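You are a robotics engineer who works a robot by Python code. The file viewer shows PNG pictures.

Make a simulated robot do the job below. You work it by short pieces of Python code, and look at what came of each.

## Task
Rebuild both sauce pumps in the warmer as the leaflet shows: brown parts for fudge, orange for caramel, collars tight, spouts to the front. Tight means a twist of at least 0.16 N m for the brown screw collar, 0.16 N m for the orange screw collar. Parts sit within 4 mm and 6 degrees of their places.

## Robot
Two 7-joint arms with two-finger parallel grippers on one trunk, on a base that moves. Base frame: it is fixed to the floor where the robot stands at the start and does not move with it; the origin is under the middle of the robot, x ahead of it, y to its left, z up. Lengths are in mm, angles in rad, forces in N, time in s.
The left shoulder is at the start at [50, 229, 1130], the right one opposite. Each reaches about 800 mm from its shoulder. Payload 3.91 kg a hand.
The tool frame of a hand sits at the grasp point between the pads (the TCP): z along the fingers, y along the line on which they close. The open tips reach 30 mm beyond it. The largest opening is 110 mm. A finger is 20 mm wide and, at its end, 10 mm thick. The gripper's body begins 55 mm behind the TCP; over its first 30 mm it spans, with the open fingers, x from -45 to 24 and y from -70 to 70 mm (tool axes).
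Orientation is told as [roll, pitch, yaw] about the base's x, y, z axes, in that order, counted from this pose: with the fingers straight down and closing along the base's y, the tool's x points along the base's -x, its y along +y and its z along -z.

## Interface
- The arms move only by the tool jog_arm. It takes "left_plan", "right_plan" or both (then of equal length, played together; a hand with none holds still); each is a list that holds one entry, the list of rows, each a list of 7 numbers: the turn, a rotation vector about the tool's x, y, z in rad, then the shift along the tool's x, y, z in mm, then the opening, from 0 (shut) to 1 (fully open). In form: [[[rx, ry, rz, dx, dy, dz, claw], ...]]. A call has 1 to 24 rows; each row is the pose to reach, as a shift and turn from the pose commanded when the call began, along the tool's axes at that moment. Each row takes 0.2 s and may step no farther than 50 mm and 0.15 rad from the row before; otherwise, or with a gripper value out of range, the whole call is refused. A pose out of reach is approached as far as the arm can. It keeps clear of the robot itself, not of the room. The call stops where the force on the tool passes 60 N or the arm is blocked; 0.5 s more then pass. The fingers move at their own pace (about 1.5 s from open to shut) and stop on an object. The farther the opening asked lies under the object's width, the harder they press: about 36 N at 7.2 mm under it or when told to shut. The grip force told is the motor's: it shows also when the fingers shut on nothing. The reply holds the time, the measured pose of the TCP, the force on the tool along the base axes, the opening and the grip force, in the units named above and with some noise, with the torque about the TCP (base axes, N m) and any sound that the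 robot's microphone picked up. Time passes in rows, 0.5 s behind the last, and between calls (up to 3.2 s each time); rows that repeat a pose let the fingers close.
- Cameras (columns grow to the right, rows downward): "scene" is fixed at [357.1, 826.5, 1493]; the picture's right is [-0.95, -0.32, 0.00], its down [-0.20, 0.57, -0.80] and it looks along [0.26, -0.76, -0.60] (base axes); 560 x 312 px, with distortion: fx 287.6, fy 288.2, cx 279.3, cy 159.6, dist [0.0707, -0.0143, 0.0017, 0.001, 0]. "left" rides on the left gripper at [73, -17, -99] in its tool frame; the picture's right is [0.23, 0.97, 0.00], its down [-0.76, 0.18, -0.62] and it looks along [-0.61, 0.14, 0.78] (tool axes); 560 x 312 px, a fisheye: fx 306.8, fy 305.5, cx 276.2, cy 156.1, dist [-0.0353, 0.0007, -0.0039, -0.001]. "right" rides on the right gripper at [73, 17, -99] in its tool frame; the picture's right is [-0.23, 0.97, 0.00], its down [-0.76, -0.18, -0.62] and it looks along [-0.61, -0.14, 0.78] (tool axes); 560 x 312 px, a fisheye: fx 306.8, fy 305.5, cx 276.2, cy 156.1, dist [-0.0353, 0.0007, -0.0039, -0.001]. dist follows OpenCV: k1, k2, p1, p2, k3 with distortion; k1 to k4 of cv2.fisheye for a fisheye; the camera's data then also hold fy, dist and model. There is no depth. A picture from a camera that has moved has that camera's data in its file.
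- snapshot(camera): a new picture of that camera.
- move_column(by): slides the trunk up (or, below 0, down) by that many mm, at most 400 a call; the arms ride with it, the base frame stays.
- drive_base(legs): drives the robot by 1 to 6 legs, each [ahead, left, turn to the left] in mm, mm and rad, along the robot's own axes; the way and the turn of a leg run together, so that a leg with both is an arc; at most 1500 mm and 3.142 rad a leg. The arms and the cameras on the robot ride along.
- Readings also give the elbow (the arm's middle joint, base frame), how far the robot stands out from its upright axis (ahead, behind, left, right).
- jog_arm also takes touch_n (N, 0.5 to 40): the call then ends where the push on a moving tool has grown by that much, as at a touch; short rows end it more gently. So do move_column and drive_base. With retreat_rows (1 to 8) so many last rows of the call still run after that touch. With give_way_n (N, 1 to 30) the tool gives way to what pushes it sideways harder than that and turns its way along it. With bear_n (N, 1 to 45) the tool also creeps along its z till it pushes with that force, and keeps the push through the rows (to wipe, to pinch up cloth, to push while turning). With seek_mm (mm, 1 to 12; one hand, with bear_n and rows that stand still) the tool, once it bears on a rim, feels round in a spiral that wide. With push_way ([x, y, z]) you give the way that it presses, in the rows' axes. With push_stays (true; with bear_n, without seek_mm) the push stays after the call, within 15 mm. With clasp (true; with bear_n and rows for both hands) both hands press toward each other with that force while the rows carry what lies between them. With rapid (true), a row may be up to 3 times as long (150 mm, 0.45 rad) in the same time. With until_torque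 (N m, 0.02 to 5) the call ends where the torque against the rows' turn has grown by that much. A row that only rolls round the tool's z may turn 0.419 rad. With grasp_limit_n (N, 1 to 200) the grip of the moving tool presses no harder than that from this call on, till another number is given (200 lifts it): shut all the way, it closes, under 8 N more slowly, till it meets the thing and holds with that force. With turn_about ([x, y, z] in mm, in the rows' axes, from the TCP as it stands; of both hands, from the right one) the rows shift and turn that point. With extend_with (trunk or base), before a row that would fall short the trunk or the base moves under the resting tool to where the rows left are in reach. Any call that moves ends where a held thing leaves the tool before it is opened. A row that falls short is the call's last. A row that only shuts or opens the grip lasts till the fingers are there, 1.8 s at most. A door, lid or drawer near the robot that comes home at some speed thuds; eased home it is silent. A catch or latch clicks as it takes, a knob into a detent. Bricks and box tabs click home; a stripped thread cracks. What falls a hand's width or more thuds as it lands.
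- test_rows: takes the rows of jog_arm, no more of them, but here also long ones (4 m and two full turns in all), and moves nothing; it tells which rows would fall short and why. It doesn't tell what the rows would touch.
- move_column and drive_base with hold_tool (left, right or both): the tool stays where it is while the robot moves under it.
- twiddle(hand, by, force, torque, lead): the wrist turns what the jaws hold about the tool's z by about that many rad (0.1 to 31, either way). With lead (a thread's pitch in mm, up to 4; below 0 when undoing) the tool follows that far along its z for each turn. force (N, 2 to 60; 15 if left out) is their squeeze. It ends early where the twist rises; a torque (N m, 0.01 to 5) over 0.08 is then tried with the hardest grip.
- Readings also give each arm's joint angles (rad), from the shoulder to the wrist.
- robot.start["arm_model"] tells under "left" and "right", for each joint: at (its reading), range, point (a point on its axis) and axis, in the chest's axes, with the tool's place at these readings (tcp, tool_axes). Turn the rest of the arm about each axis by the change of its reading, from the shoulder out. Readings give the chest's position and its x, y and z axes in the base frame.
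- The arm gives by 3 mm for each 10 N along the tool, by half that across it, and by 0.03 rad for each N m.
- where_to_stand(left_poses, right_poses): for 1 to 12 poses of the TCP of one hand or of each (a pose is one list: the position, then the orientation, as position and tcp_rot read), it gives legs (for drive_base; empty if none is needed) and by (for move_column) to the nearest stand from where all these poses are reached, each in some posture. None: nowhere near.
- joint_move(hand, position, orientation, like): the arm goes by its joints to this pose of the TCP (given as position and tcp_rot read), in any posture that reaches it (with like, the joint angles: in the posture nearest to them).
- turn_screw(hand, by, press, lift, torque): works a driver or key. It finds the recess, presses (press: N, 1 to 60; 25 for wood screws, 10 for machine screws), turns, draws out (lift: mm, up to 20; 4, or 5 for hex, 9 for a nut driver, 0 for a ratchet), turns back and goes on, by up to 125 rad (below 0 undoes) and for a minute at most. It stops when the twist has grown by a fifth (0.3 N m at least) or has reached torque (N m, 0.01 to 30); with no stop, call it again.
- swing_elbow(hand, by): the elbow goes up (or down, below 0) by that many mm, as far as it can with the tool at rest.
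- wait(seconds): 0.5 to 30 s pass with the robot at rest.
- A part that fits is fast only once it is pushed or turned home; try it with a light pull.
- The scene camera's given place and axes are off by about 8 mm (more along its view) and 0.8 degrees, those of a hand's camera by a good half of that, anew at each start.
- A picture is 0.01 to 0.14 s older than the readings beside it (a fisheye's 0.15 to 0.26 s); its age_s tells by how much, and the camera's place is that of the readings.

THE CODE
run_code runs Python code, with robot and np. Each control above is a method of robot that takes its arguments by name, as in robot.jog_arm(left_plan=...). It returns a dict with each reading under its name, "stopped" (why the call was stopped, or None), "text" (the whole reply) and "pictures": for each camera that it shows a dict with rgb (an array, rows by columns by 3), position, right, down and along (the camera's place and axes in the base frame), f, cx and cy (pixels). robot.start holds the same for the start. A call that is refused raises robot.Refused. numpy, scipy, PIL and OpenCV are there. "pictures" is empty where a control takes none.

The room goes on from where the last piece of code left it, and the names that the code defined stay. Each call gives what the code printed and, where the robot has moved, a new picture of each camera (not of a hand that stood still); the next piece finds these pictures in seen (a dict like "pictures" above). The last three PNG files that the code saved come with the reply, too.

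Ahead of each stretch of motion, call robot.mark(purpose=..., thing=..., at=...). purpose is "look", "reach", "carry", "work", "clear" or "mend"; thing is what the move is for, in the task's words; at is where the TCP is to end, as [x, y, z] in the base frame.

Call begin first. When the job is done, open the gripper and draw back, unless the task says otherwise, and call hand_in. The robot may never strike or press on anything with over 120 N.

Request:
begin()

```text
The code runs in /workdir/runs/start0.
time: 0.0
left_position: [500.9, 116.3, 1117.6]
left_tcp_rot: [-0.001, -0.001, 0.0]
left_wrist_force: [-1.0, -0.1, -0.3]
left_moment: [0.02, 0.02, -0.02]
left_gripper_width: 110.1
left_gripper_force: 0.2
left_joint angles: [1.873, 0.442, -1.454, 1.374, -1.342, 1.859, -2.159]
left_elbow: [325.8, 342.3, 1219.9]
right_position: [378.9, -173.1, 1157.4]
right_tcp_rot: [0.0, 0.0, 0.0]
right_wrist_force: [-1.0, 1.2, -0.7]
right_moment: [0.03, -0.01, 0.01]
right_gripper_width: 109.9
right_gripper_force: 0.1
right_joint angles: [1.89, 0.733, -1.234, 1.854, -1.154, 2.011, -1.885]
right_elbow: [280.0, -421.8, 1212.2]
trunk travel left (down, up): [-350.0, 153.0]
robot x, y, heading: [-1.8, 0.5, 0.0]
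stands out: [547.0, 295.0, 409.0, 490.0]
chest position: [-0.3, 0.2, 1129.2]
chest axes: [[1.0, 0.0, 0.0], [0.0, 1.0, 0.0], [0.0, 0.0, 1.0]]
at 0 s; pictures: scene, right, left
```

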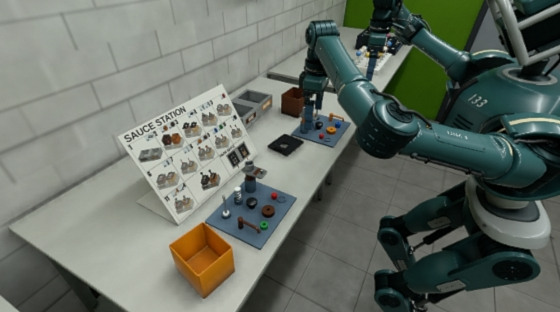

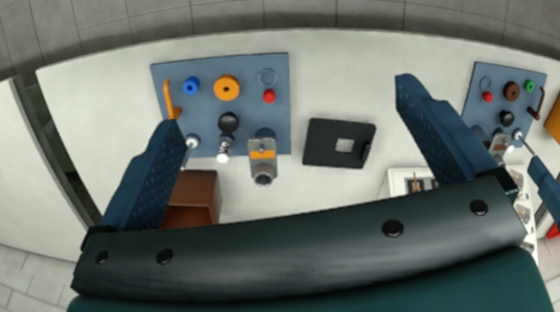

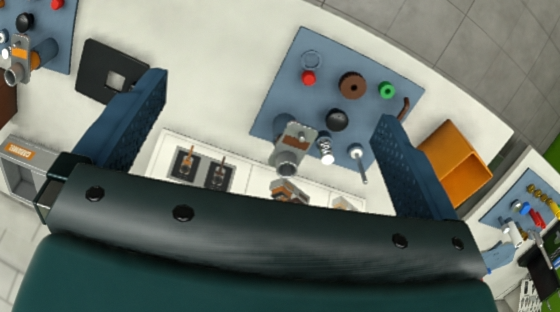

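```python
import cv2, numpy as np
from PIL import Image
st=robot.start
print(st.keys())
for k,p in st['pictures'].items():
    print(k,{a:b for a,b in p.items() if a!='rgb'})
print(st['arm_model'])
def save(img,name,box=None,s=3):
    if box is not None:
        x0,y0,x1,y1=box; img=img[y0:y1,x0:x1]
    img=cv2.resize(img,None,fx=s,fy=s,interpolation=cv2.INTER_CUBIC)
    Image.fromarray(img).save(name)
save(st['pictures']['scene']['rgb'],'a.png',(110,70,290,240),7)
save(st['pictures']['left']['rgb'],'b.png',None,3)
save(st['pictures']['right']['rgb'],'c.png',None,3)
```

```text
dict_keys(['stopped', 'text', 'time', 'left_position', 'left_tcp_rot', 'left_wrist_force', 'left_moment', 'left_gripper_width', 'left_gripper_force', 'left_joint angles', 'left_elbow', 'right_position', 'right_tcp_rot', 'right_wrist_force', 'right_moment', 'right_gripper_width', 'right_gripper_force', 'right_joint angles', 'right_elbow', 'trunk travel left (down, up)', 'robot x, y, heading', 'stands out', 'chest position', 'chest axes', 'pictures', 'arm_model'])
scene {'position': array([ 357.1,  826.5, 1493. ]), 'right': array([-0.946 , -0.3242,  0.    ]), 'down': array([-0.1952,  0.5697, -0.7983]), 'along': array([ 0.2588, -0.7552, -0.6022]), 'f': 287.6, 'cx': 279.3, 'cy': 159.6, 'fy': 288.2, 'dist': array([ 0.0707, -0.0143,  0.0017,  0.001 ,  0.    ]), 'model': 'radial', 'age_s': 0.127}
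right {'position': array([ 305.2, -154.9, 1254.1]), 'right': array([0.229 , 0.9734, 0.0019]), 'down': array([ 0.7614, -0.1803,  0.6228]), 'along': array([ 0.6066, -0.1412, -0.7823]), 'f': 306.8, 'cx': 276.2, 'cy': 156.1, 'fy': 305.5, 'dist': array([-0.0353,  0.0007, -0.0039, -0.001 ]), 'model': 'fisheye', 'age_s': 0.226}
left {'position': array([ 426.6,   98.9, 1214.1]), 'right': array([-2.269e-01,  9.740e-01, -8.000e-04]), 'down': array([0.7616, 0.1779, 0.6231]), 'along': array([ 0.6071,  0.1407, -0.7821]), 'f': 306.8, 'cx': 276.2, 'cy': 156.1, 'fy': 305.5, 'dist': array([-0.0353,  0.0007, -0.0039, -0.001 ]), 'model': 'fisheye', 'age_s': 0.238}
{'left': {'at': [1.87274, 0.44122, -1.45421, 1.37375, -1.34268, 1.85965, -2.15967], 'range': [[-1.15192, 2.96706], [-0.40143, 2.56563], [-2.56563, 2.56563], [0.03491, 2.51327], [-2.86234, 2.86234], [-2.00713, 2.00713], [-3.00197, 3.00197]], 'point': [[50.0, 164.6, 0.0], [50.0, 229.0, 0.0], [130.3, 268.7, 25.0], [325.0, 343.4, 88.1], [391.6, 278.8, 119.8], [500.2, 116.2, 178.0], [500.2, 116.2, 123.0]], 'axis': [[0.0, -1.0, 0.0], [-0.2973, 0.0, 0.9548], [-0.8633, -0.4271, -0.2689], [0.3428, -0.1052, -0.9335], [-0.5322, 0.7971, -0.2853], [0.8316, 0.5554, 0.0006], [-0.0007, 0.0001, 1.0]], 'slides': [False, False, False, False, False, False, False], 'tcp': [500.3, 116.2, -12.0], 'tool_axes': [[-1.0, 0.0, -0.0007], [0.0, 1.0, -0.0001], [0.0007, -0.0001, -1.0]]}, 'right': {'at': [1.88932, 0.73286, -1.2343, 1.85389, -1.15419, 2.00992, -1.88478], 'range': [[-1.15192, 2.96706], [-0.40143, 2.56563], [-2.56563, 2.56563], [0.03491, 2.51327], [-2.86234, 2.86234], [-2.00713, 2.00713], [-3.00197, 3.00197]], 'point': [[50.0, -164.6, 0.0], [50.0, -229.0, 0.0], [115.6, -291.2, 21.7], [278.8, -422.3, 82.4], [321.9, -348.7, 130.6], [378.9, -173.1, 217.5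], [378.9, -173.1, 162.5]], 'axis': [[0.0, -1.0, 0.0], [0.3132, 0.0, -0.9497], [0.7059, -0.669, 0.2328], [-0.5054, -0.2454, 0.8272], [0.2793, 0.8606, 0.4259], [-0.9511, 0.3089, -0.0003], [0.0005, 0.0007, -1.0]], 'slides': [False, False, False, False, False, False, False], 'tcp': [379.0, -173.0, 27.5], 'tool_axes': [[-1.0, 0.0001, -0.0005], [0.0001, 1.0, 0.0007], [0.0005, 0.0007, -1.0]]}}
at 0 s; pictures: a.png, b.png, c.png
```

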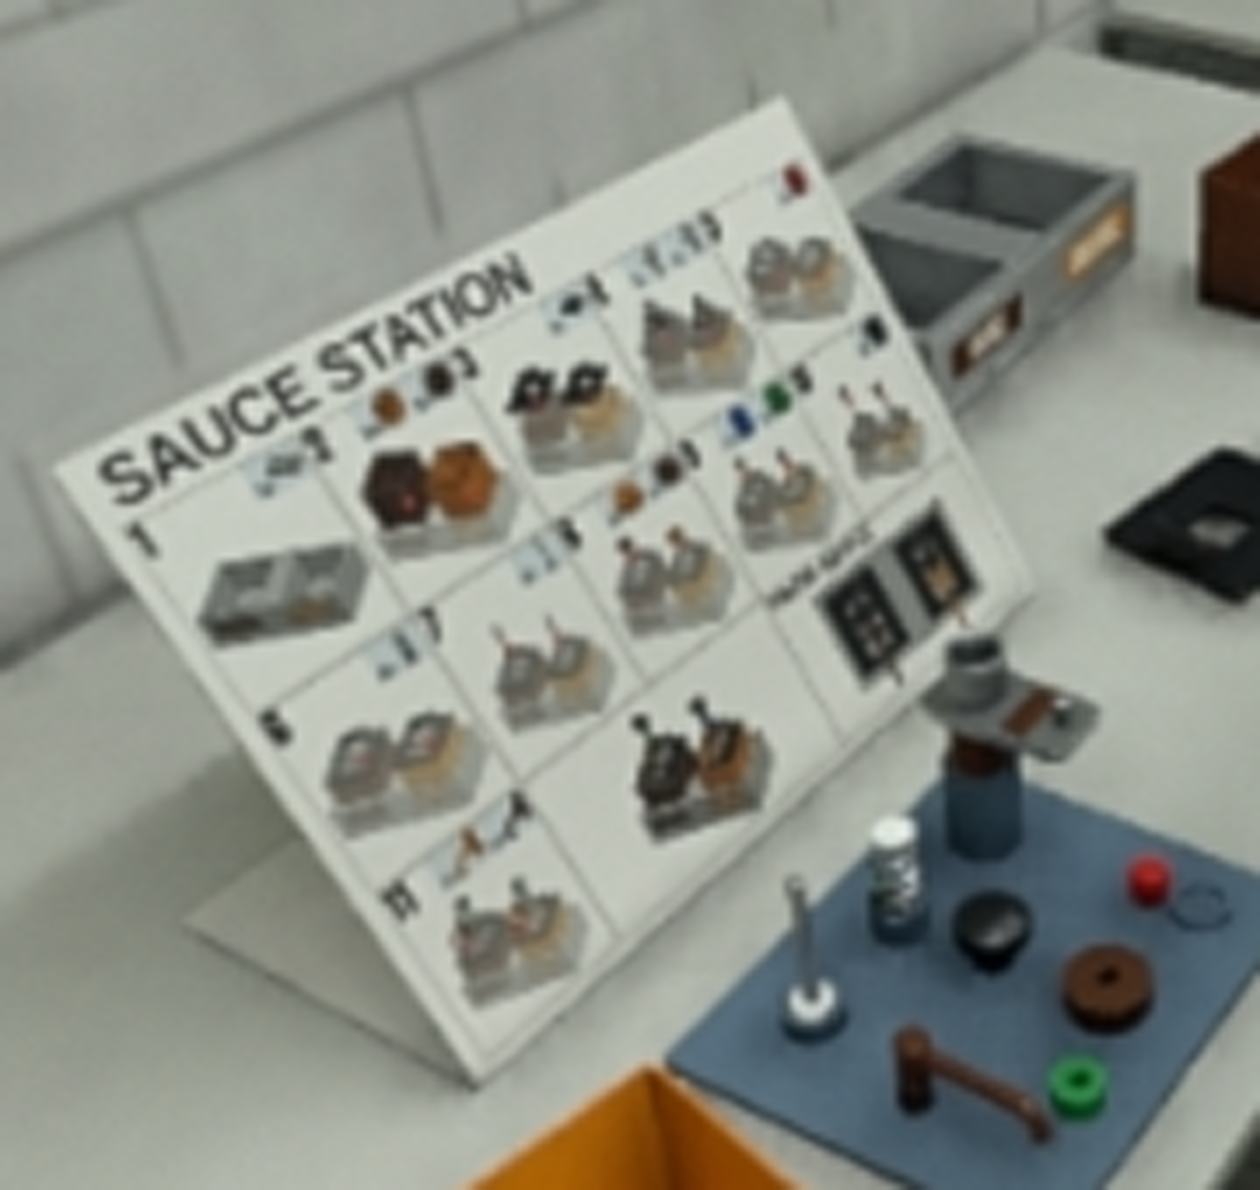

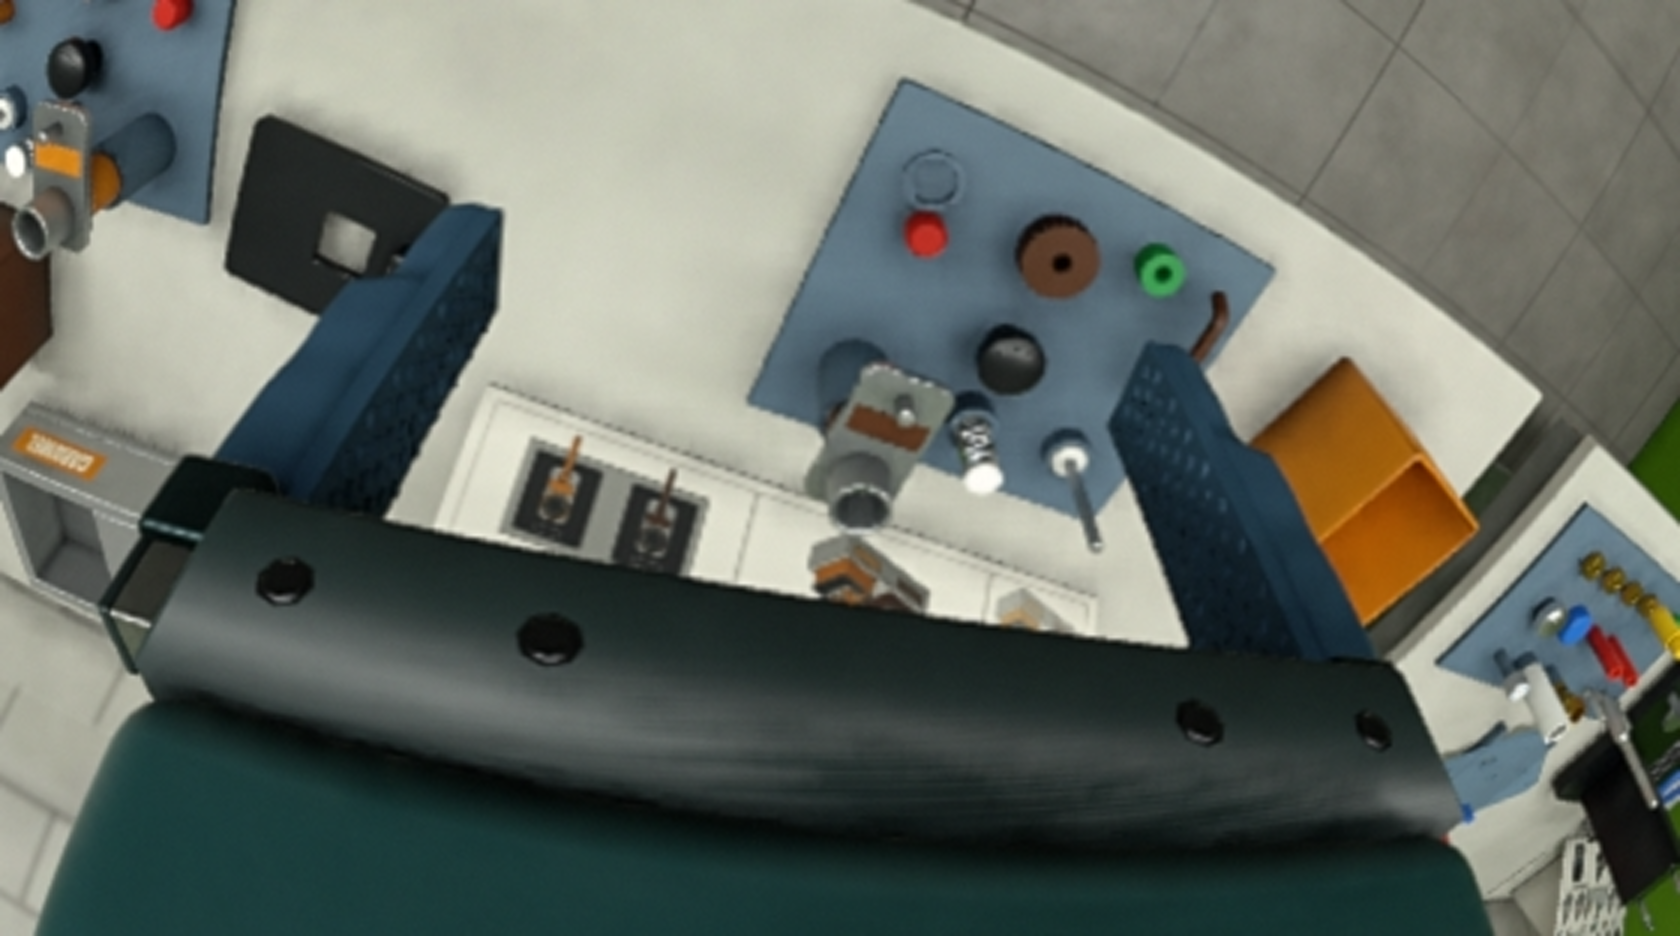

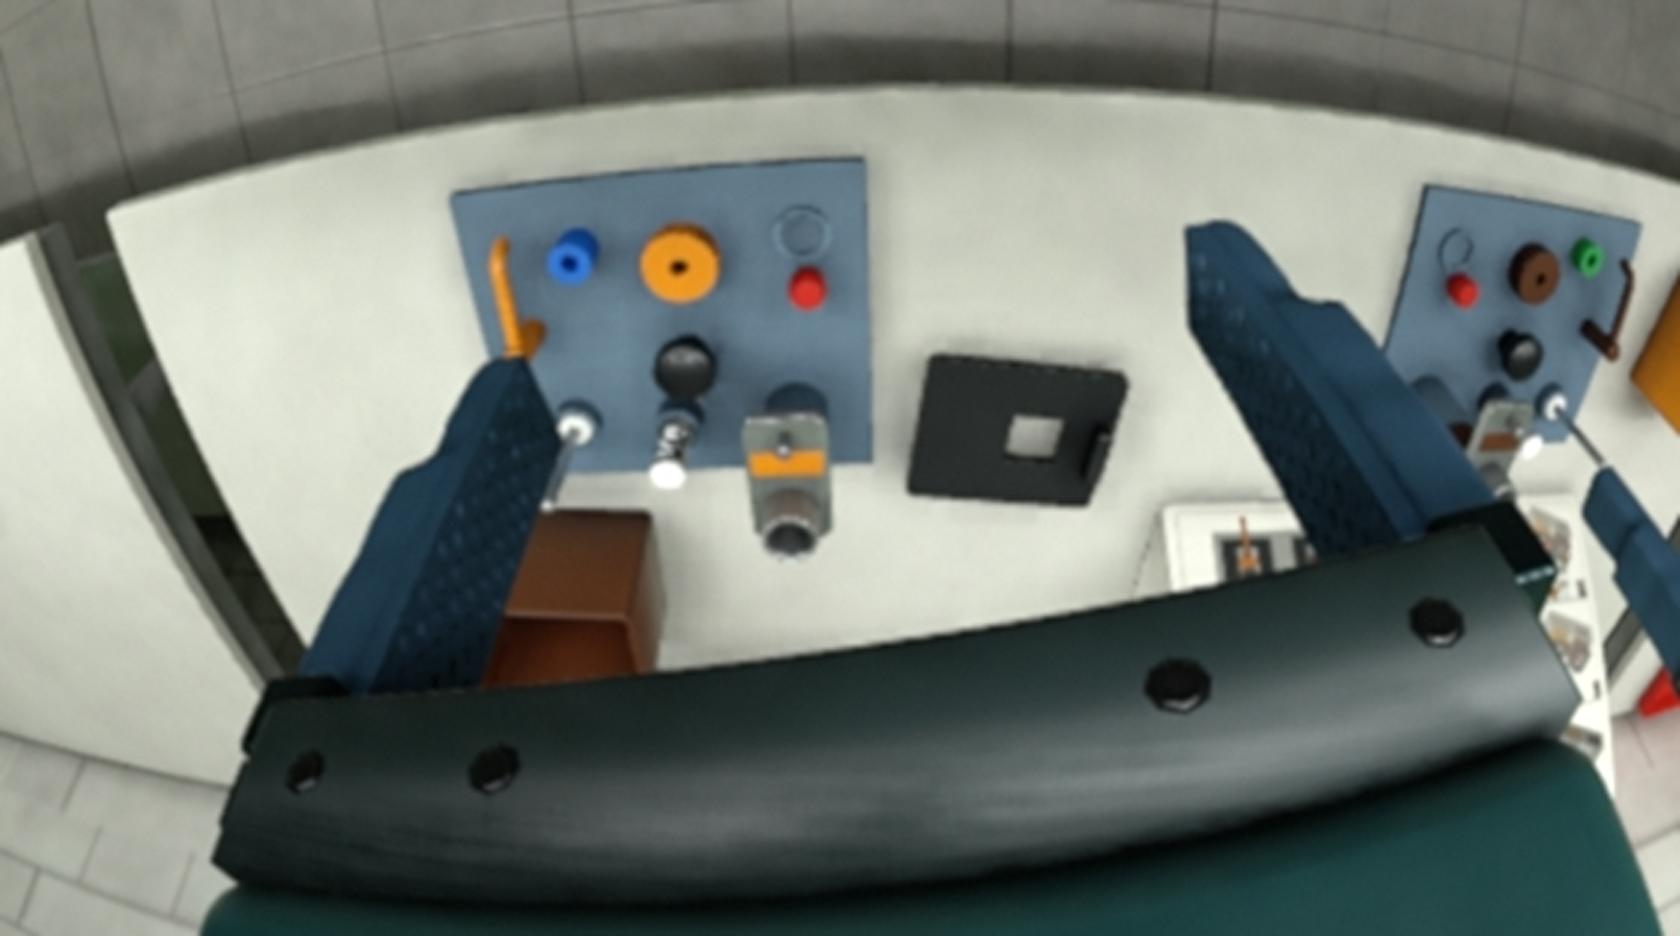

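```python
from scipy.spatial.transform import Rotation as Rot
def camR(p): 
    R=np.array([p['right'],p['down'],p['along']],float).T
    u,s,vt=np.linalg.svd(R); return u@vt
def Kof(p): return np.array([[p['f'],0,p['cx']],[0,p['fy'],p['cy']],[0,0,1.]])
def ray(p,u,v):
    pt=np.array([[[u,v]]],float)
    if p['model']=='fisheye': n=cv2.fisheye.undistortPoints(pt,Kof(p),np.array(p['dist'],float))[0,0]
    else: n=cv2.undistortPoints(pt,Kof(p),np.array(p['dist'],float))[0,0]
    d=camR(p)@np.array([n[0],n[1],1.]); return d/np.linalg.norm(d)
def proj(p,X):
    X=np.atleast_2d(np.array(X,float)); c=(X-p['position'])@camR(p)
    if p['model']=='fisheye':
        r=np.hypot(c[:,0],c[:,1]); th=np.arctan2(r,c[:,2]); k=p['dist']
        td=th*(1+k[0]*th**2+k[1]*th**4+k[2]*th**6+k[3]*th**8)
        s=td/np.maximum(r,1e-9)
        return np.stack([p['f']*c[:,0]*s+p['cx'],p['fy']*c[:,1]*s+p['cy']],1)
    uv,_=cv2.projectPoints(c.reshape(-1,1,3),np.zeros(3),np.zeros(3),Kof(p),np.array(p['dist'],float))
    return uv.reshape(-1,2)
def onz(p,u,v,z):
    d=ray(p,u,v); o=np.array(p['position'],float); return o+d*(z-o[2])/d[2]
def tri(obs):
    A=np.zeros((3,3));b=np.zeros(3);L=[]
    for p,u,v in obs:
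        d=ray(p,u,v);o=np.array(p['position'],float);M=np.eye(3)-np.outer(d,d);A+=M;b+=M@o;L.append((M,o))
    X=np.linalg.solve(A,b); return X.round(1),[round(float(np.linalg.norm(M@(X-o))),1) for M,o in L]
def snap(cam,n=4):
    ps=[robot.snapshot(camera=cam)['pictures'][cam] for i in range(n)]
    p=dict(ps[-1]); p['rgb']=np.mean([q['rgb'].astype(float) for q in ps],0).round().astype(np.uint8)
    p['position']=np.mean([q['position'] for q in ps],0)
    return p
S0=snap('scene',8); L0=snap('left',6); R0=snap('right',6)
save(S0['rgb'],'a.png',None,3)
save(S0['rgb'],'b.png',(220,70,370,190),9)
save(S0['rgb'],'c.png',(160,150,310,305),8)
print(robot.snapshot(camera='scene')['text'])
```

```text
taken
at 0 s; pictures: a.png, b.png, c.png
```

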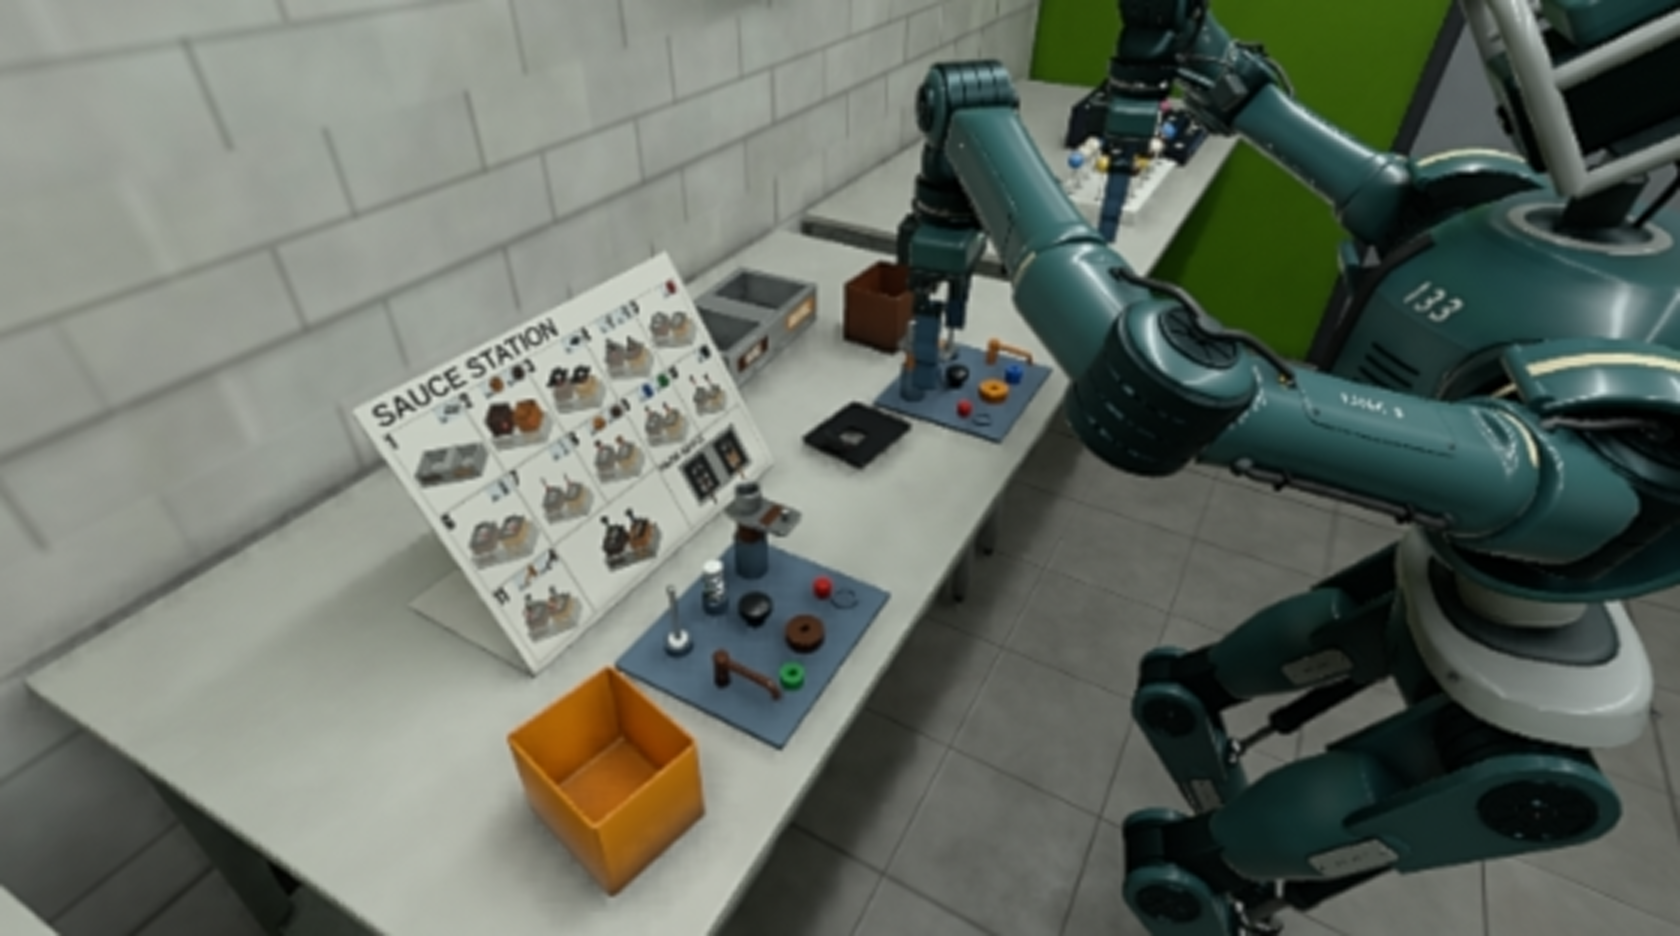

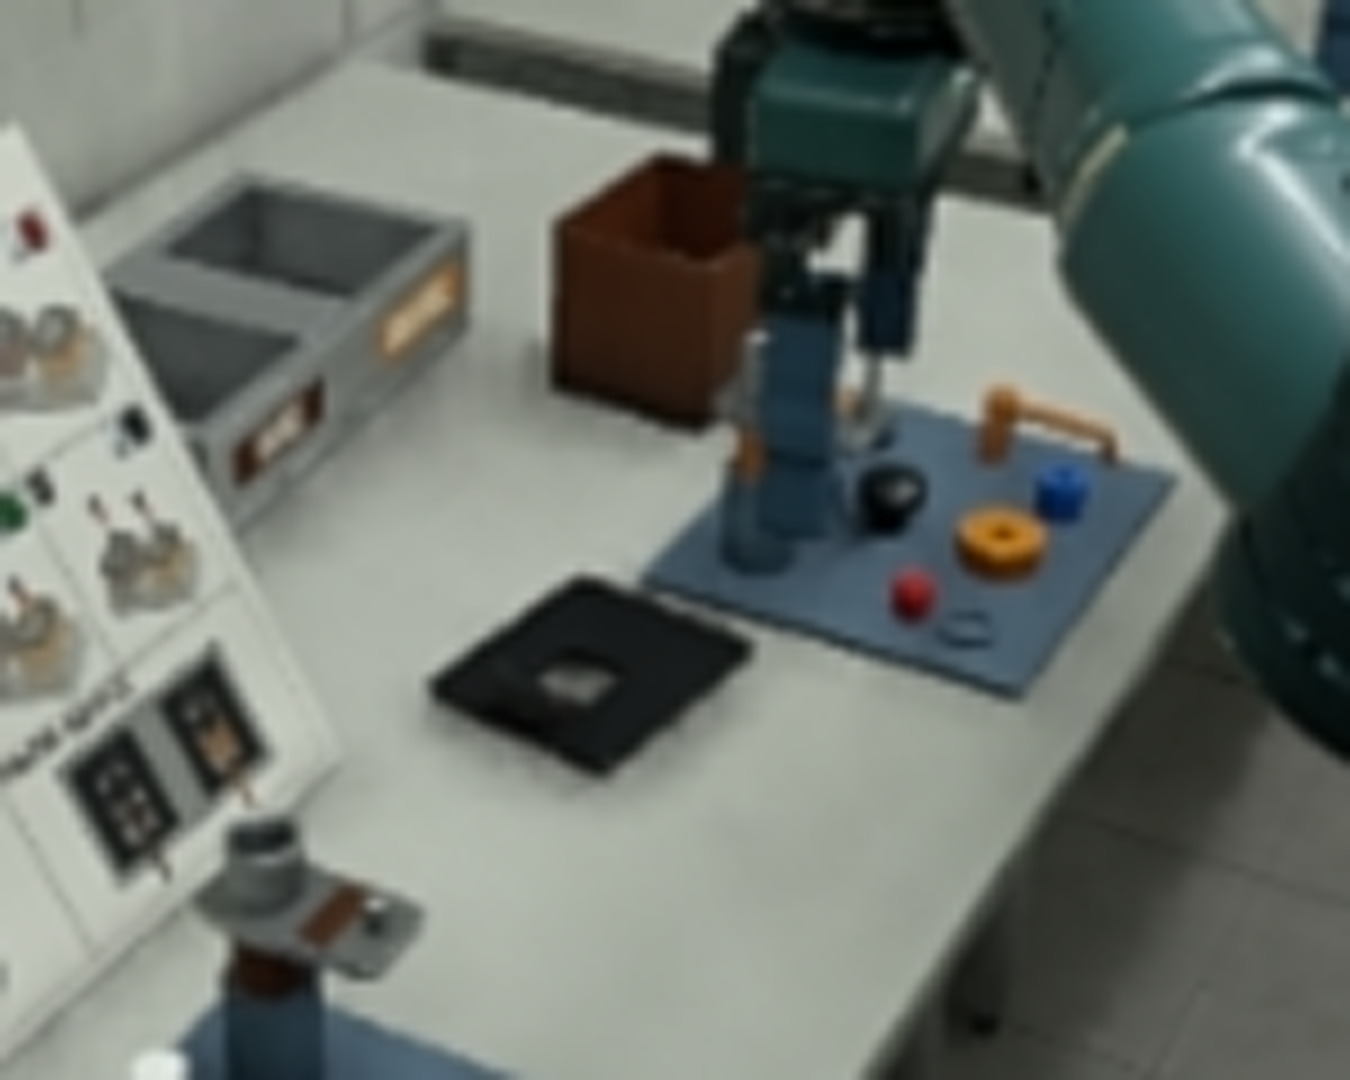

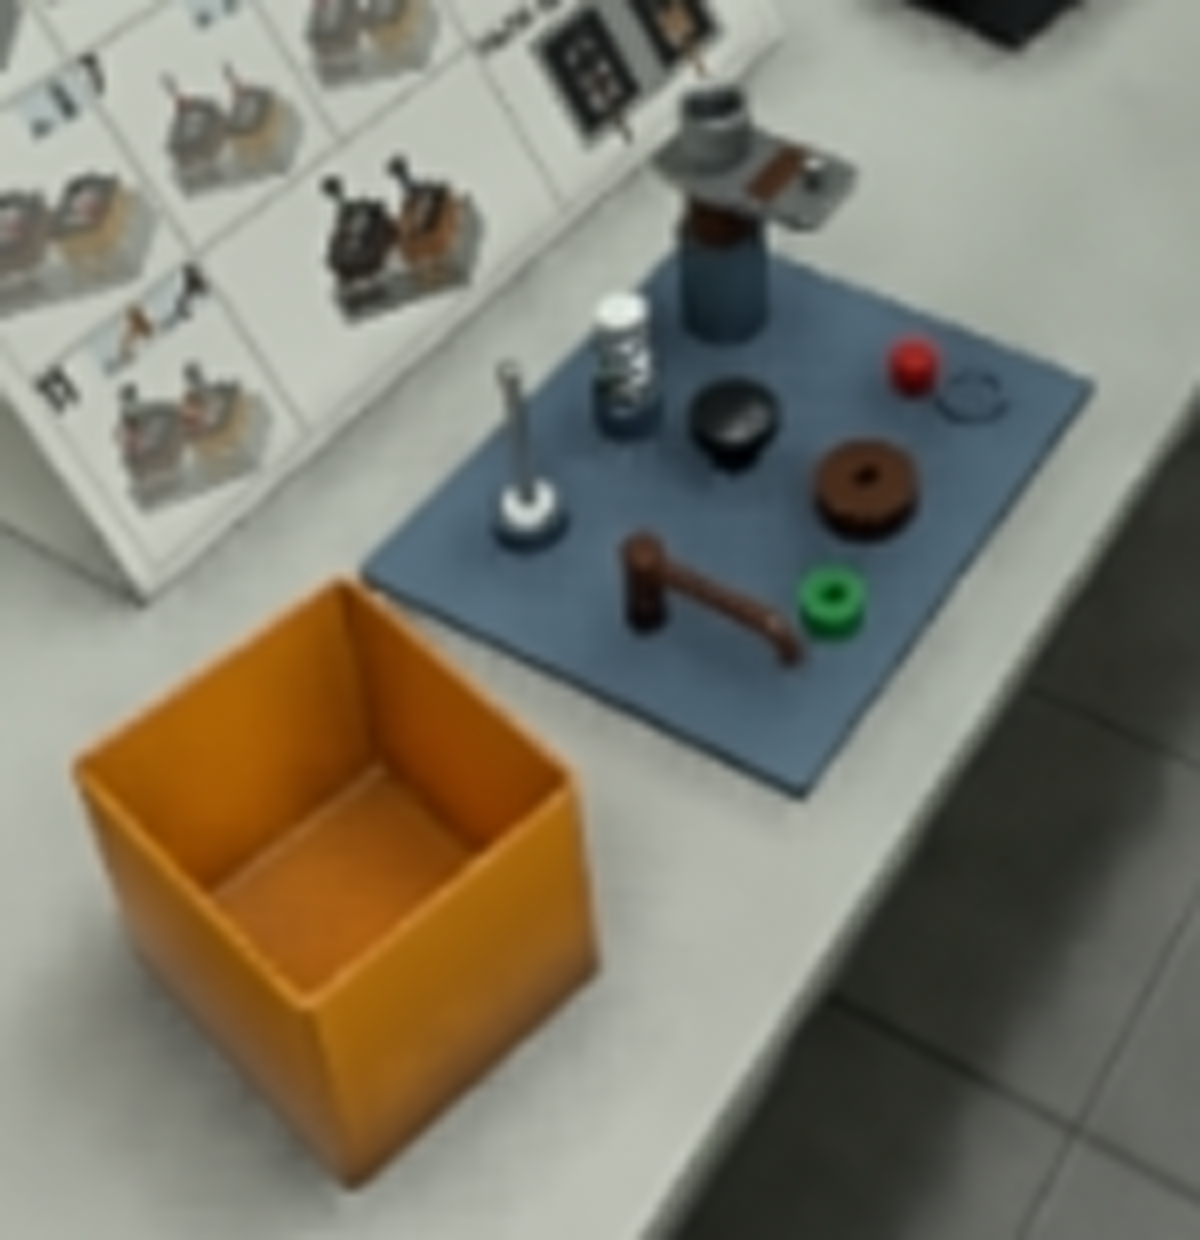

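```python
def q(u,v,s=3,x0=0,y0=0): return ((u+.5)/s-.5+x0,(v+.5)/s-.5+y0)
print('mat L',tri([(S0,*q(890,596)),(L0,*q(903,78)),(R0,*q(1426,185))]))
print(tri([(S0,*q(782,745)),(L0,*q(1274,268)),(R0,*q(1641,222))]))
print(tri([(S0,*q(616,665)),(L0,*q(1098,517))]))
print('mat R',tri([(S0,*q(1000,441)),(R0,*q(863,157))]))
print(tri([(S0,*q(1051,368)),(R0,*q(452,195))]))
print(tri([(S0,*q(874,404)),(R0,*q(872,462)),(L0,*q(208,222))]))
print('red L',tri([(S0,*q(822,587)),(L0,*q(926,235)),(R0,*q(1462,290))]))
print('red R',tri([(S0,*q(964,408)),(L0,*q(171,10)),(R0,*q(807,288))]))
print('body L top',tri([(S0,*q(749,487)),(L0,*q(860,506))]))
print('lid',tri([(S0,*q(851,436)),(L0,*q(346,243)),(R0,*q(1034,437))]))
print('leaflet',tri([(S0,*q(773,463)),(L0,*q(492,385)),(R0,*q(1165,506))]))
zt=845
for n,(u,v) in dict(leaf_bl=(533,672),leaf_br=(773,463),leaf_back=(408,606),jar1=(611,893),jar2=(705,812),bj1=(845,339),bj2=(892,352),w1=(815,320),w2=(740,385),t1=(26,681),t2=(780,230),t3=(708,935)).items():
    print(n,onz(S0,*q(u,v),zt).round())
```

```text
mat L (array([521.3, 155. , 810.5]), [5.7, 5.3, 1.8])
(array([561.4, 373.9, 810.6]), [6.5, 7.6, 3.8])
(array([754. , 342.2, 807.5]), [10.1, 10.1])
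mat R (array([ 460.6, -173. ,  817.6]), [5.6, 5.6])
(array([ 420.8, -384.2,  824.4]), [7.0, 7.0])
(array([ 651.1, -208. ,  813.4]), [8.9, 3.1, 6.0])
red L (array([590.2, 182.7, 825.4]), [7.5, 6.3, 2.1])
red R (array([ 519.9, -215.1,  830.3]), [8.3, 4.0, 4.9])
body L top (array([677.7, 167.4, 926.4]), [9.1, 9.1])
lid (array([ 651.6, -108.8,  819.4]), [11.0, 6.7, 4.3])
leaflet (array([733.2, -24.1, 812.4]), [10.9, 8.5, 2.5])
leaf_bl [814. 396. 845.]
leaf_br [727.   8. 845.]
leaf_back [986. 361. 845.]
jar1 [631. 558. 845.]
jar2 [593. 476. 845.]
bj1 [ 747. -340.  845.]
bj2 [ 664. -323.  845.]
w1 [ 814. -386.  845.]
w2 [ 846. -156.  845.]
t1 [1245.  545.  845.]
t2 [1017. -734.  845.]
t3 [548. 562. 845.]
at 0 s; pictures: none, as the robot has not moved
```

```python
zt=810
for n,(u,v) in dict(leaf_bl=(533,672),leaf_br=(773,463),leaf_back=(408,606),jar1=(611,893),jar2=(705,812),bj1=(845,339),bj2=(892,352),w1=(815,320),w2=(740,385),t1=(26,681),t2=(780,230),t3=(708,935)).items():
    print(n,onz(S0,*q(u,v),zt).round())
def ortho(p,z,xr,yr,res=1.0):
    # picture: up=+x, left=+y
    xs=np.arange(xr[1],xr[0],-res); ys=np.arange(yr[1],yr[0],-res)
    X,Y=np.meshgrid(xs,ys,indexing='ij')
    P=np.stack([X.ravel(),Y.ravel(),np.full(X.size,z)],1)
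    uv=proj(p,P).astype(np.float32)
    return cv2.remap(p['rgb'],uv[:,0].reshape(X.shape),uv[:,1].reshape(X.shape),cv2.INTER_CUBIC)
def grid(img,xr,yr,res,step=100,col=(255,255,0)):
    img=img.copy()
    for x in np.arange(np.ceil(xr[0]/step)*step,xr[1],step):
        r=int(round((xr[1]-x)/res)); ov=img.copy(); cv2.line(ov,(0,r),(img.shape[1],r),col,1); img=cv2.addWeighted(ov,.35,img,.65,0); cv2.putText(img,'%d'%x,(2,r-2),0,.45,col,1)
    for y in np.arange(np.ceil(yr[0]/step)*step,yr[1],step):
        c=int(round((yr[1]-y)/res)); ov=img.copy(); cv2.line(ov,(c,0),(c,img.shape[0]),col,1); img=cv2.addWeighted(ov,.35,img,.65,0); cv2.putText(img,'%d'%y,(c+2,12),0,.45,col,1)
    return img
def osave(p,z,xr,yr,res,name,step=100):
    im=grid(ortho(p,z,xr,yr,res),xr,yr,res,step); Image.fromarray(im).save(name); return im
osave(S0,810,(350,1300),(-800,750),1,'a.png');osave(L0,810,(350,1300),(-800,750),1,'b.png');osave(R0,810,(350,1300),(-800,750),1,'c.png');
```

```text
leaf_bl [838. 373. 810.]
leaf_br [747. -37. 810.]
leaf_back [1020.  336.  810.]
jar1 [646. 543. 810.]
jar2 [606. 457. 810.]
bj1 [ 768. -403.  810.]
bj2 [ 681. -385.  810.]
w1 [ 839. -452.  810.]
w2 [ 873. -209.  810.]
t1 [1293.  530.  810.]
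t2 [1052. -818.  810.]
t3 [559. 548. 810.]
at 0 s; pictures: a.png, b.png, c.png
```

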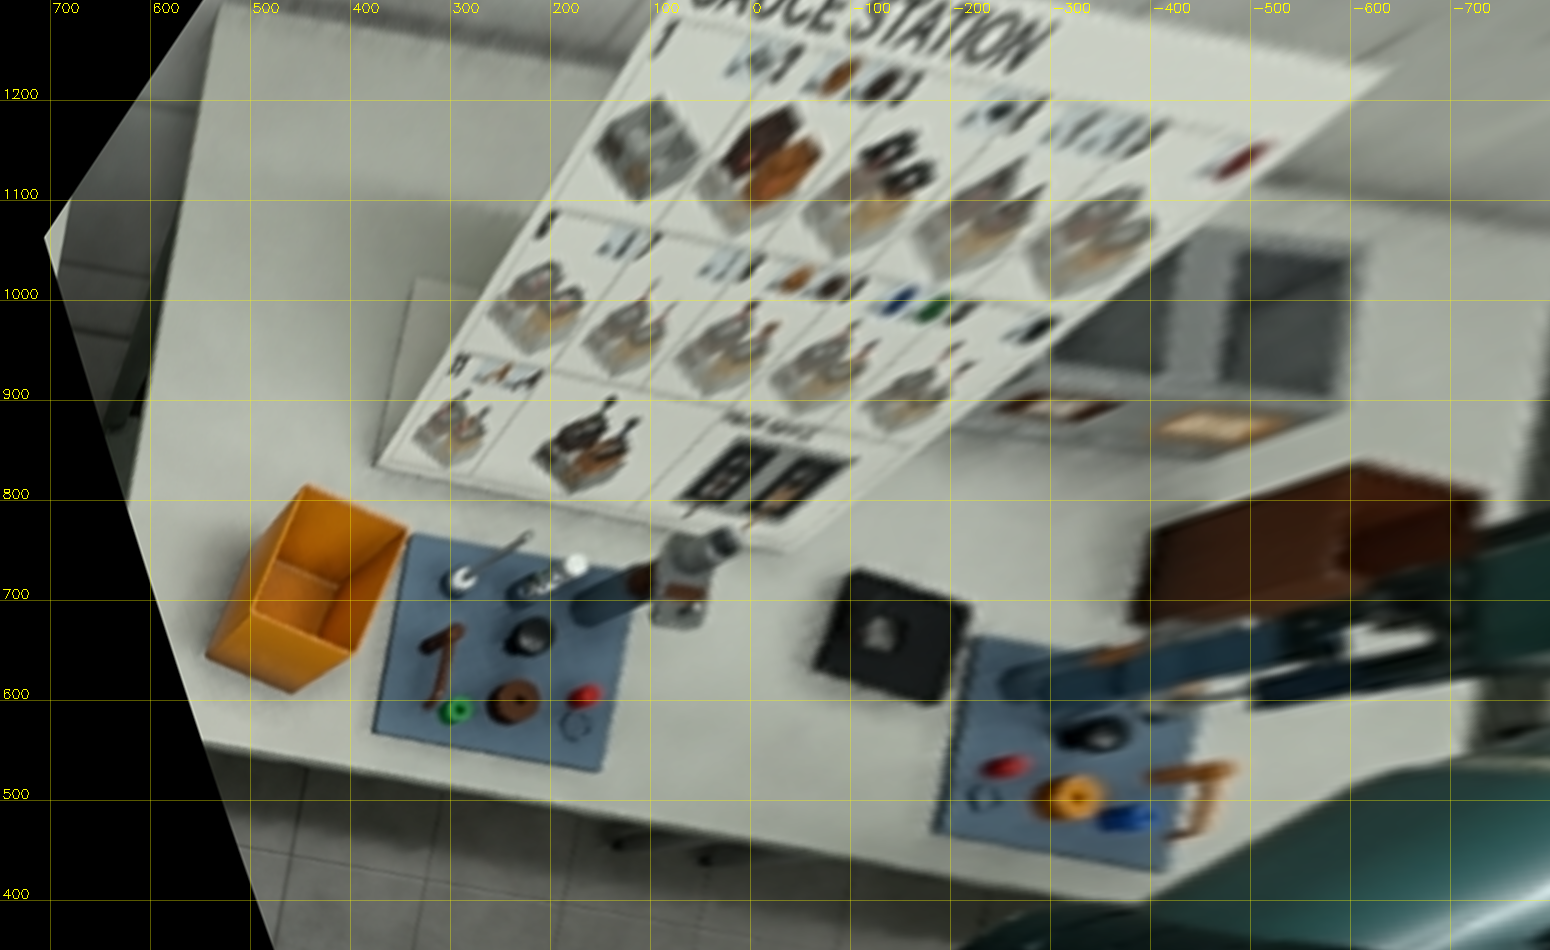

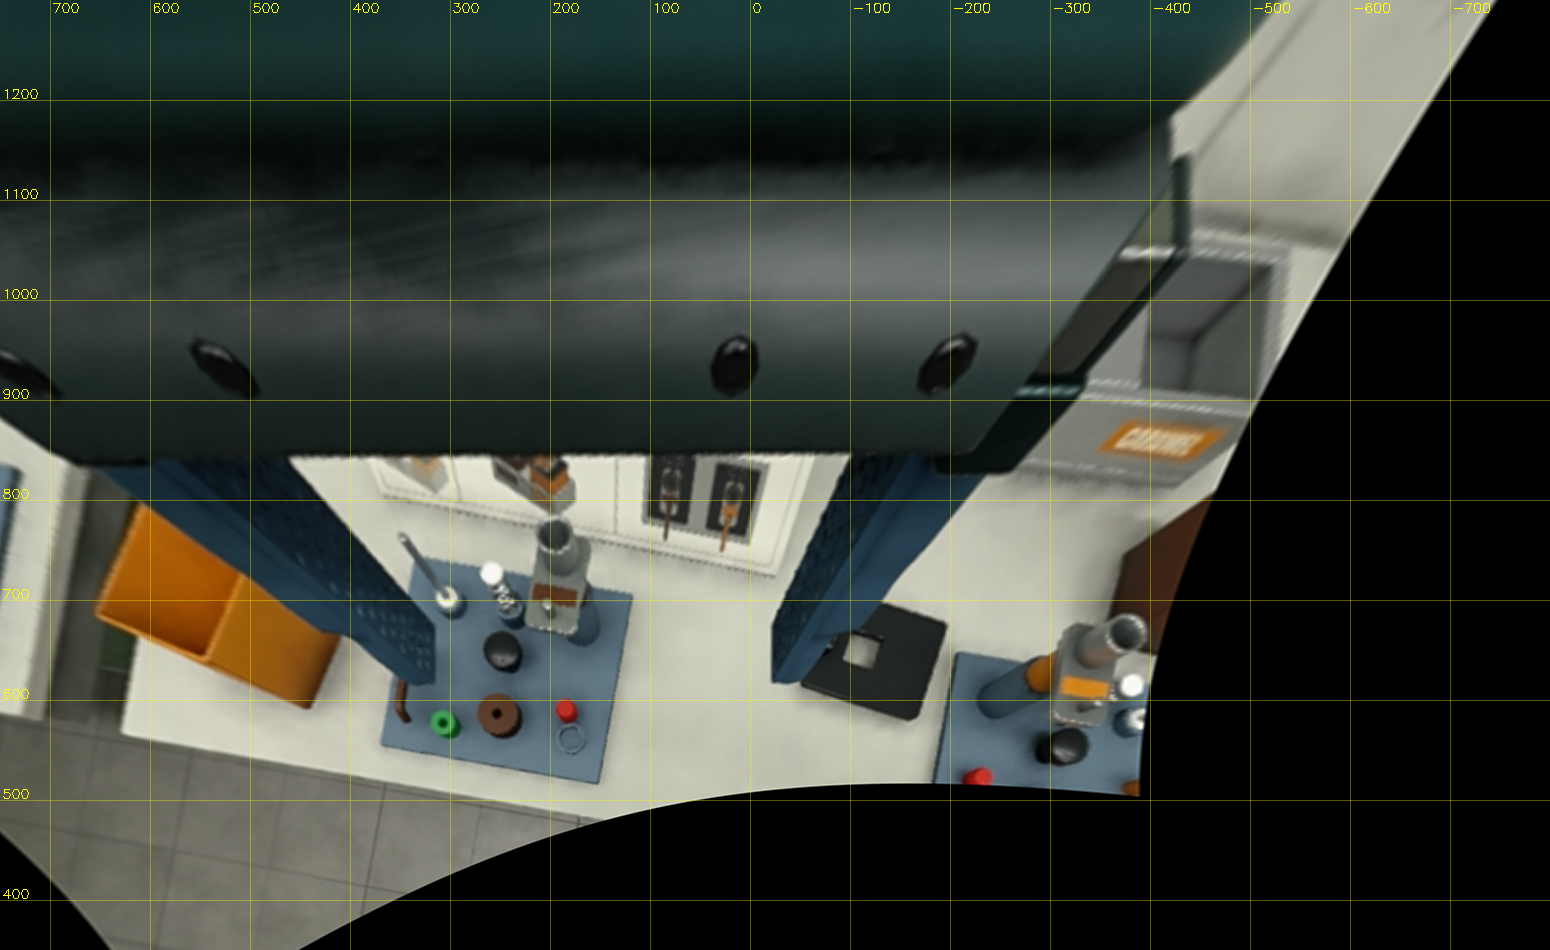

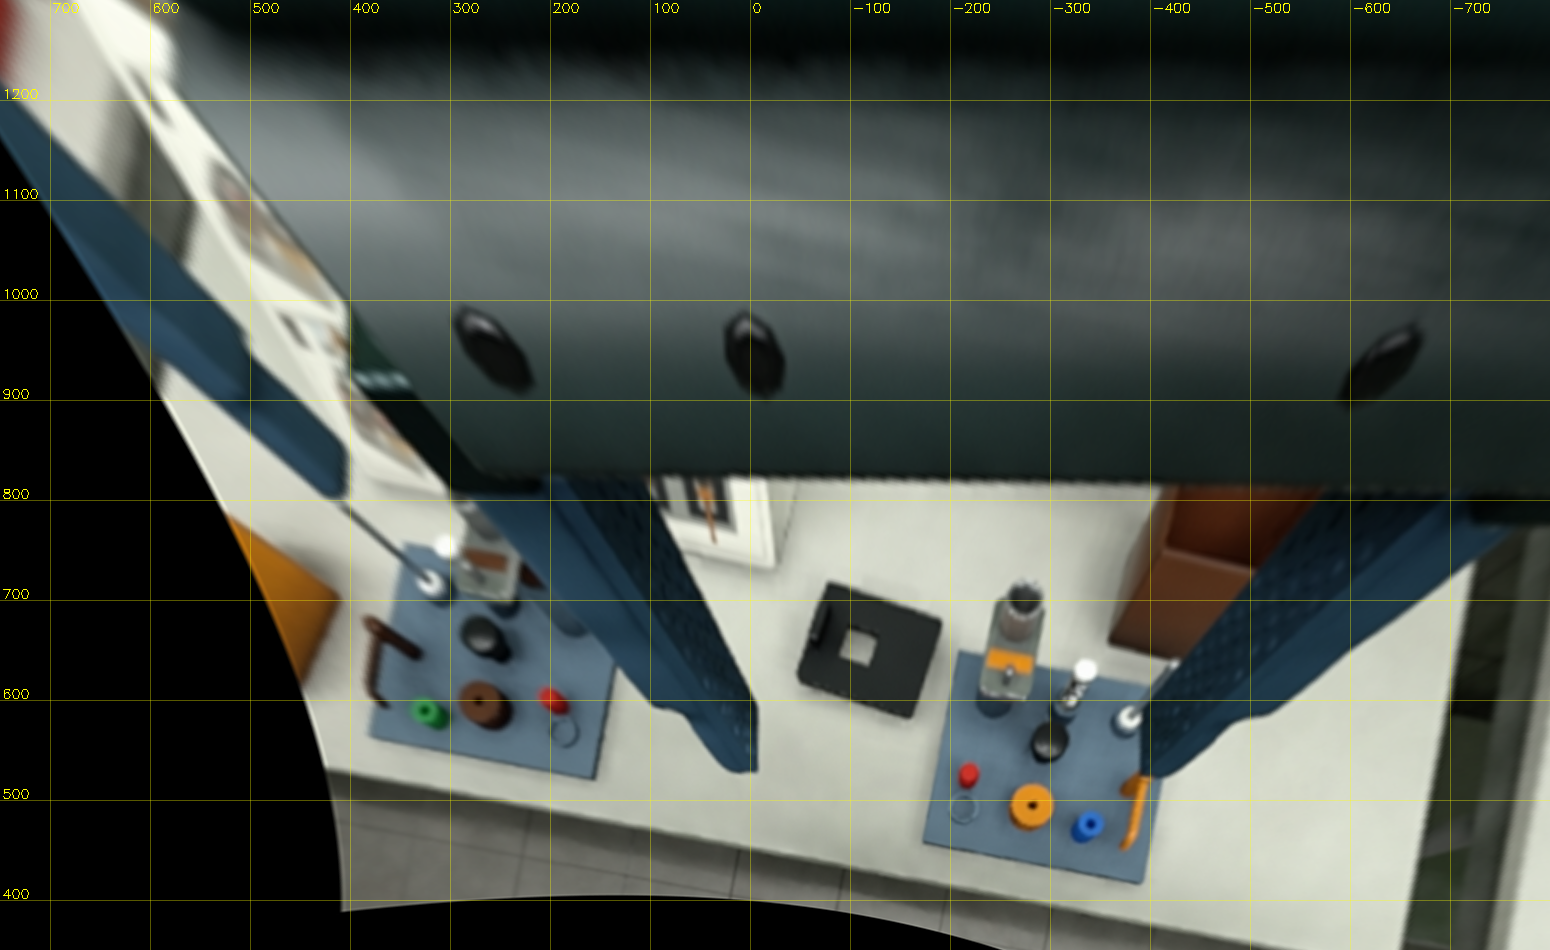

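```python
from scipy.optimize import least_squares
def leafc(x):
    o=np.array([x[0],x[1],810]); a=x[2]; t=x[3]
    e1=np.array([np.sin(a),-np.cos(a),0]); f=np.array([np.cos(a),np.sin(a),0]); e2=f*np.cos(t)+np.array([0,0,1])*np.sin(t)
    return np.array([o,o+e1*x[4],o+e1*x[4]+e2*x[5],o+e2*x[5]])
ob=np.array([q(533,672),q(773,463),q(665,252),q(353,407)])
r=least_squares(lambda x:(proj(S0,leafc(x))-ob).ravel(),[830,370,-.2,1,420,297]);print(r.x,r.fun.round(1));LEAF=leafc(r.x);print(LEAF.round())
def rect(p,C,s=3):
    W=np.linalg.norm(C[1]-C[0]);H=np.linalg.norm(C[3]-C[0])
    a,b=np.meshgrid(np.linspace(-.04,1.04,int(W*s)),np.linspace(1.04,-.04,int(H*s)))
    P=C[0]+a.reshape(-1,1)*(C[1]-C[0])+b.reshape(-1,1)*(C[3]-C[0])
    uv=proj(p,P).astype(np.float32)
    return cv2.remap(p['rgb'],uv[:,0].reshape(a.shape),uv[:,1].reshape(a.shape),cv2.INTER_CUBIC)
Image.fromarray(rect(S0,LEAF)).save('a.png')
RZERO=np.diag([-1.,1,-1])
def Rm(rpy): return Rot.from_euler('xyz',rpy).as_matrix()@RZERO
def rpy_of(R): return Rot.from_matrix(R@RZERO.T).as_euler('xyz')
for P in ([900,-250,1000],[880,-380,1000]):
    print(robot.where_to_stand(right_poses=[P+[0,0,-0.17]]))
print(robot.where_to_stand(left_poses=[[900,-250,1000,0,0,-.17]],right_poses=[[880,-380,1000,0,0,-.17]]))
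print(robot.where_to_stand(left_poses=[[660,470,900,0,0,-.17]]))
```

```text
[ 8.38231108e+02  3.72134192e+02 -2.20144031e-01  1.06920623e+00
  4.18103683e+02  3.01943410e+02] [ 0.1 -0.1 -0.1  0.1  0.1 -0.1 -0.1  0.1]
[[ 838.  372.  810.]
 [ 747.  -36.  810.]
 [ 889.  -68. 1075.]
 [ 980.  340. 1075.]]
{'stopped': None, 'text': 'legs: [[225.0, 0.0, 0.0], [0.0, 0.0, 1.047]]\nby: 0.0', 'legs': [[225.0, 0.0, 0.0], [0.0, 0.0, 1.047]], 'by': 0.0, 'pictures': {}}
{'stopped': None, 'text': 'legs: [[225.0, -150.0, 0.0], [0.0, 0.0, 0.524]]\nby: 0.0', 'legs': [[225.0, -150.0, 0.0], [0.0, 0.0, 0.524]], 'by': 0.0, 'pictures': {}}
{'stopped': None, 'text': 'legs: None\nby: None', 'legs': None, 'by': None, 'pictures': {}}
{'stopped': None, 'text': 'legs: [[150.0, 75.0, 0.0]]\nby: 0.0', 'legs': [[150.0, 75.0, 0.0]], 'by': 0.0, 'pictures': {}}
at 0 s; pictures: scene, a.png
```

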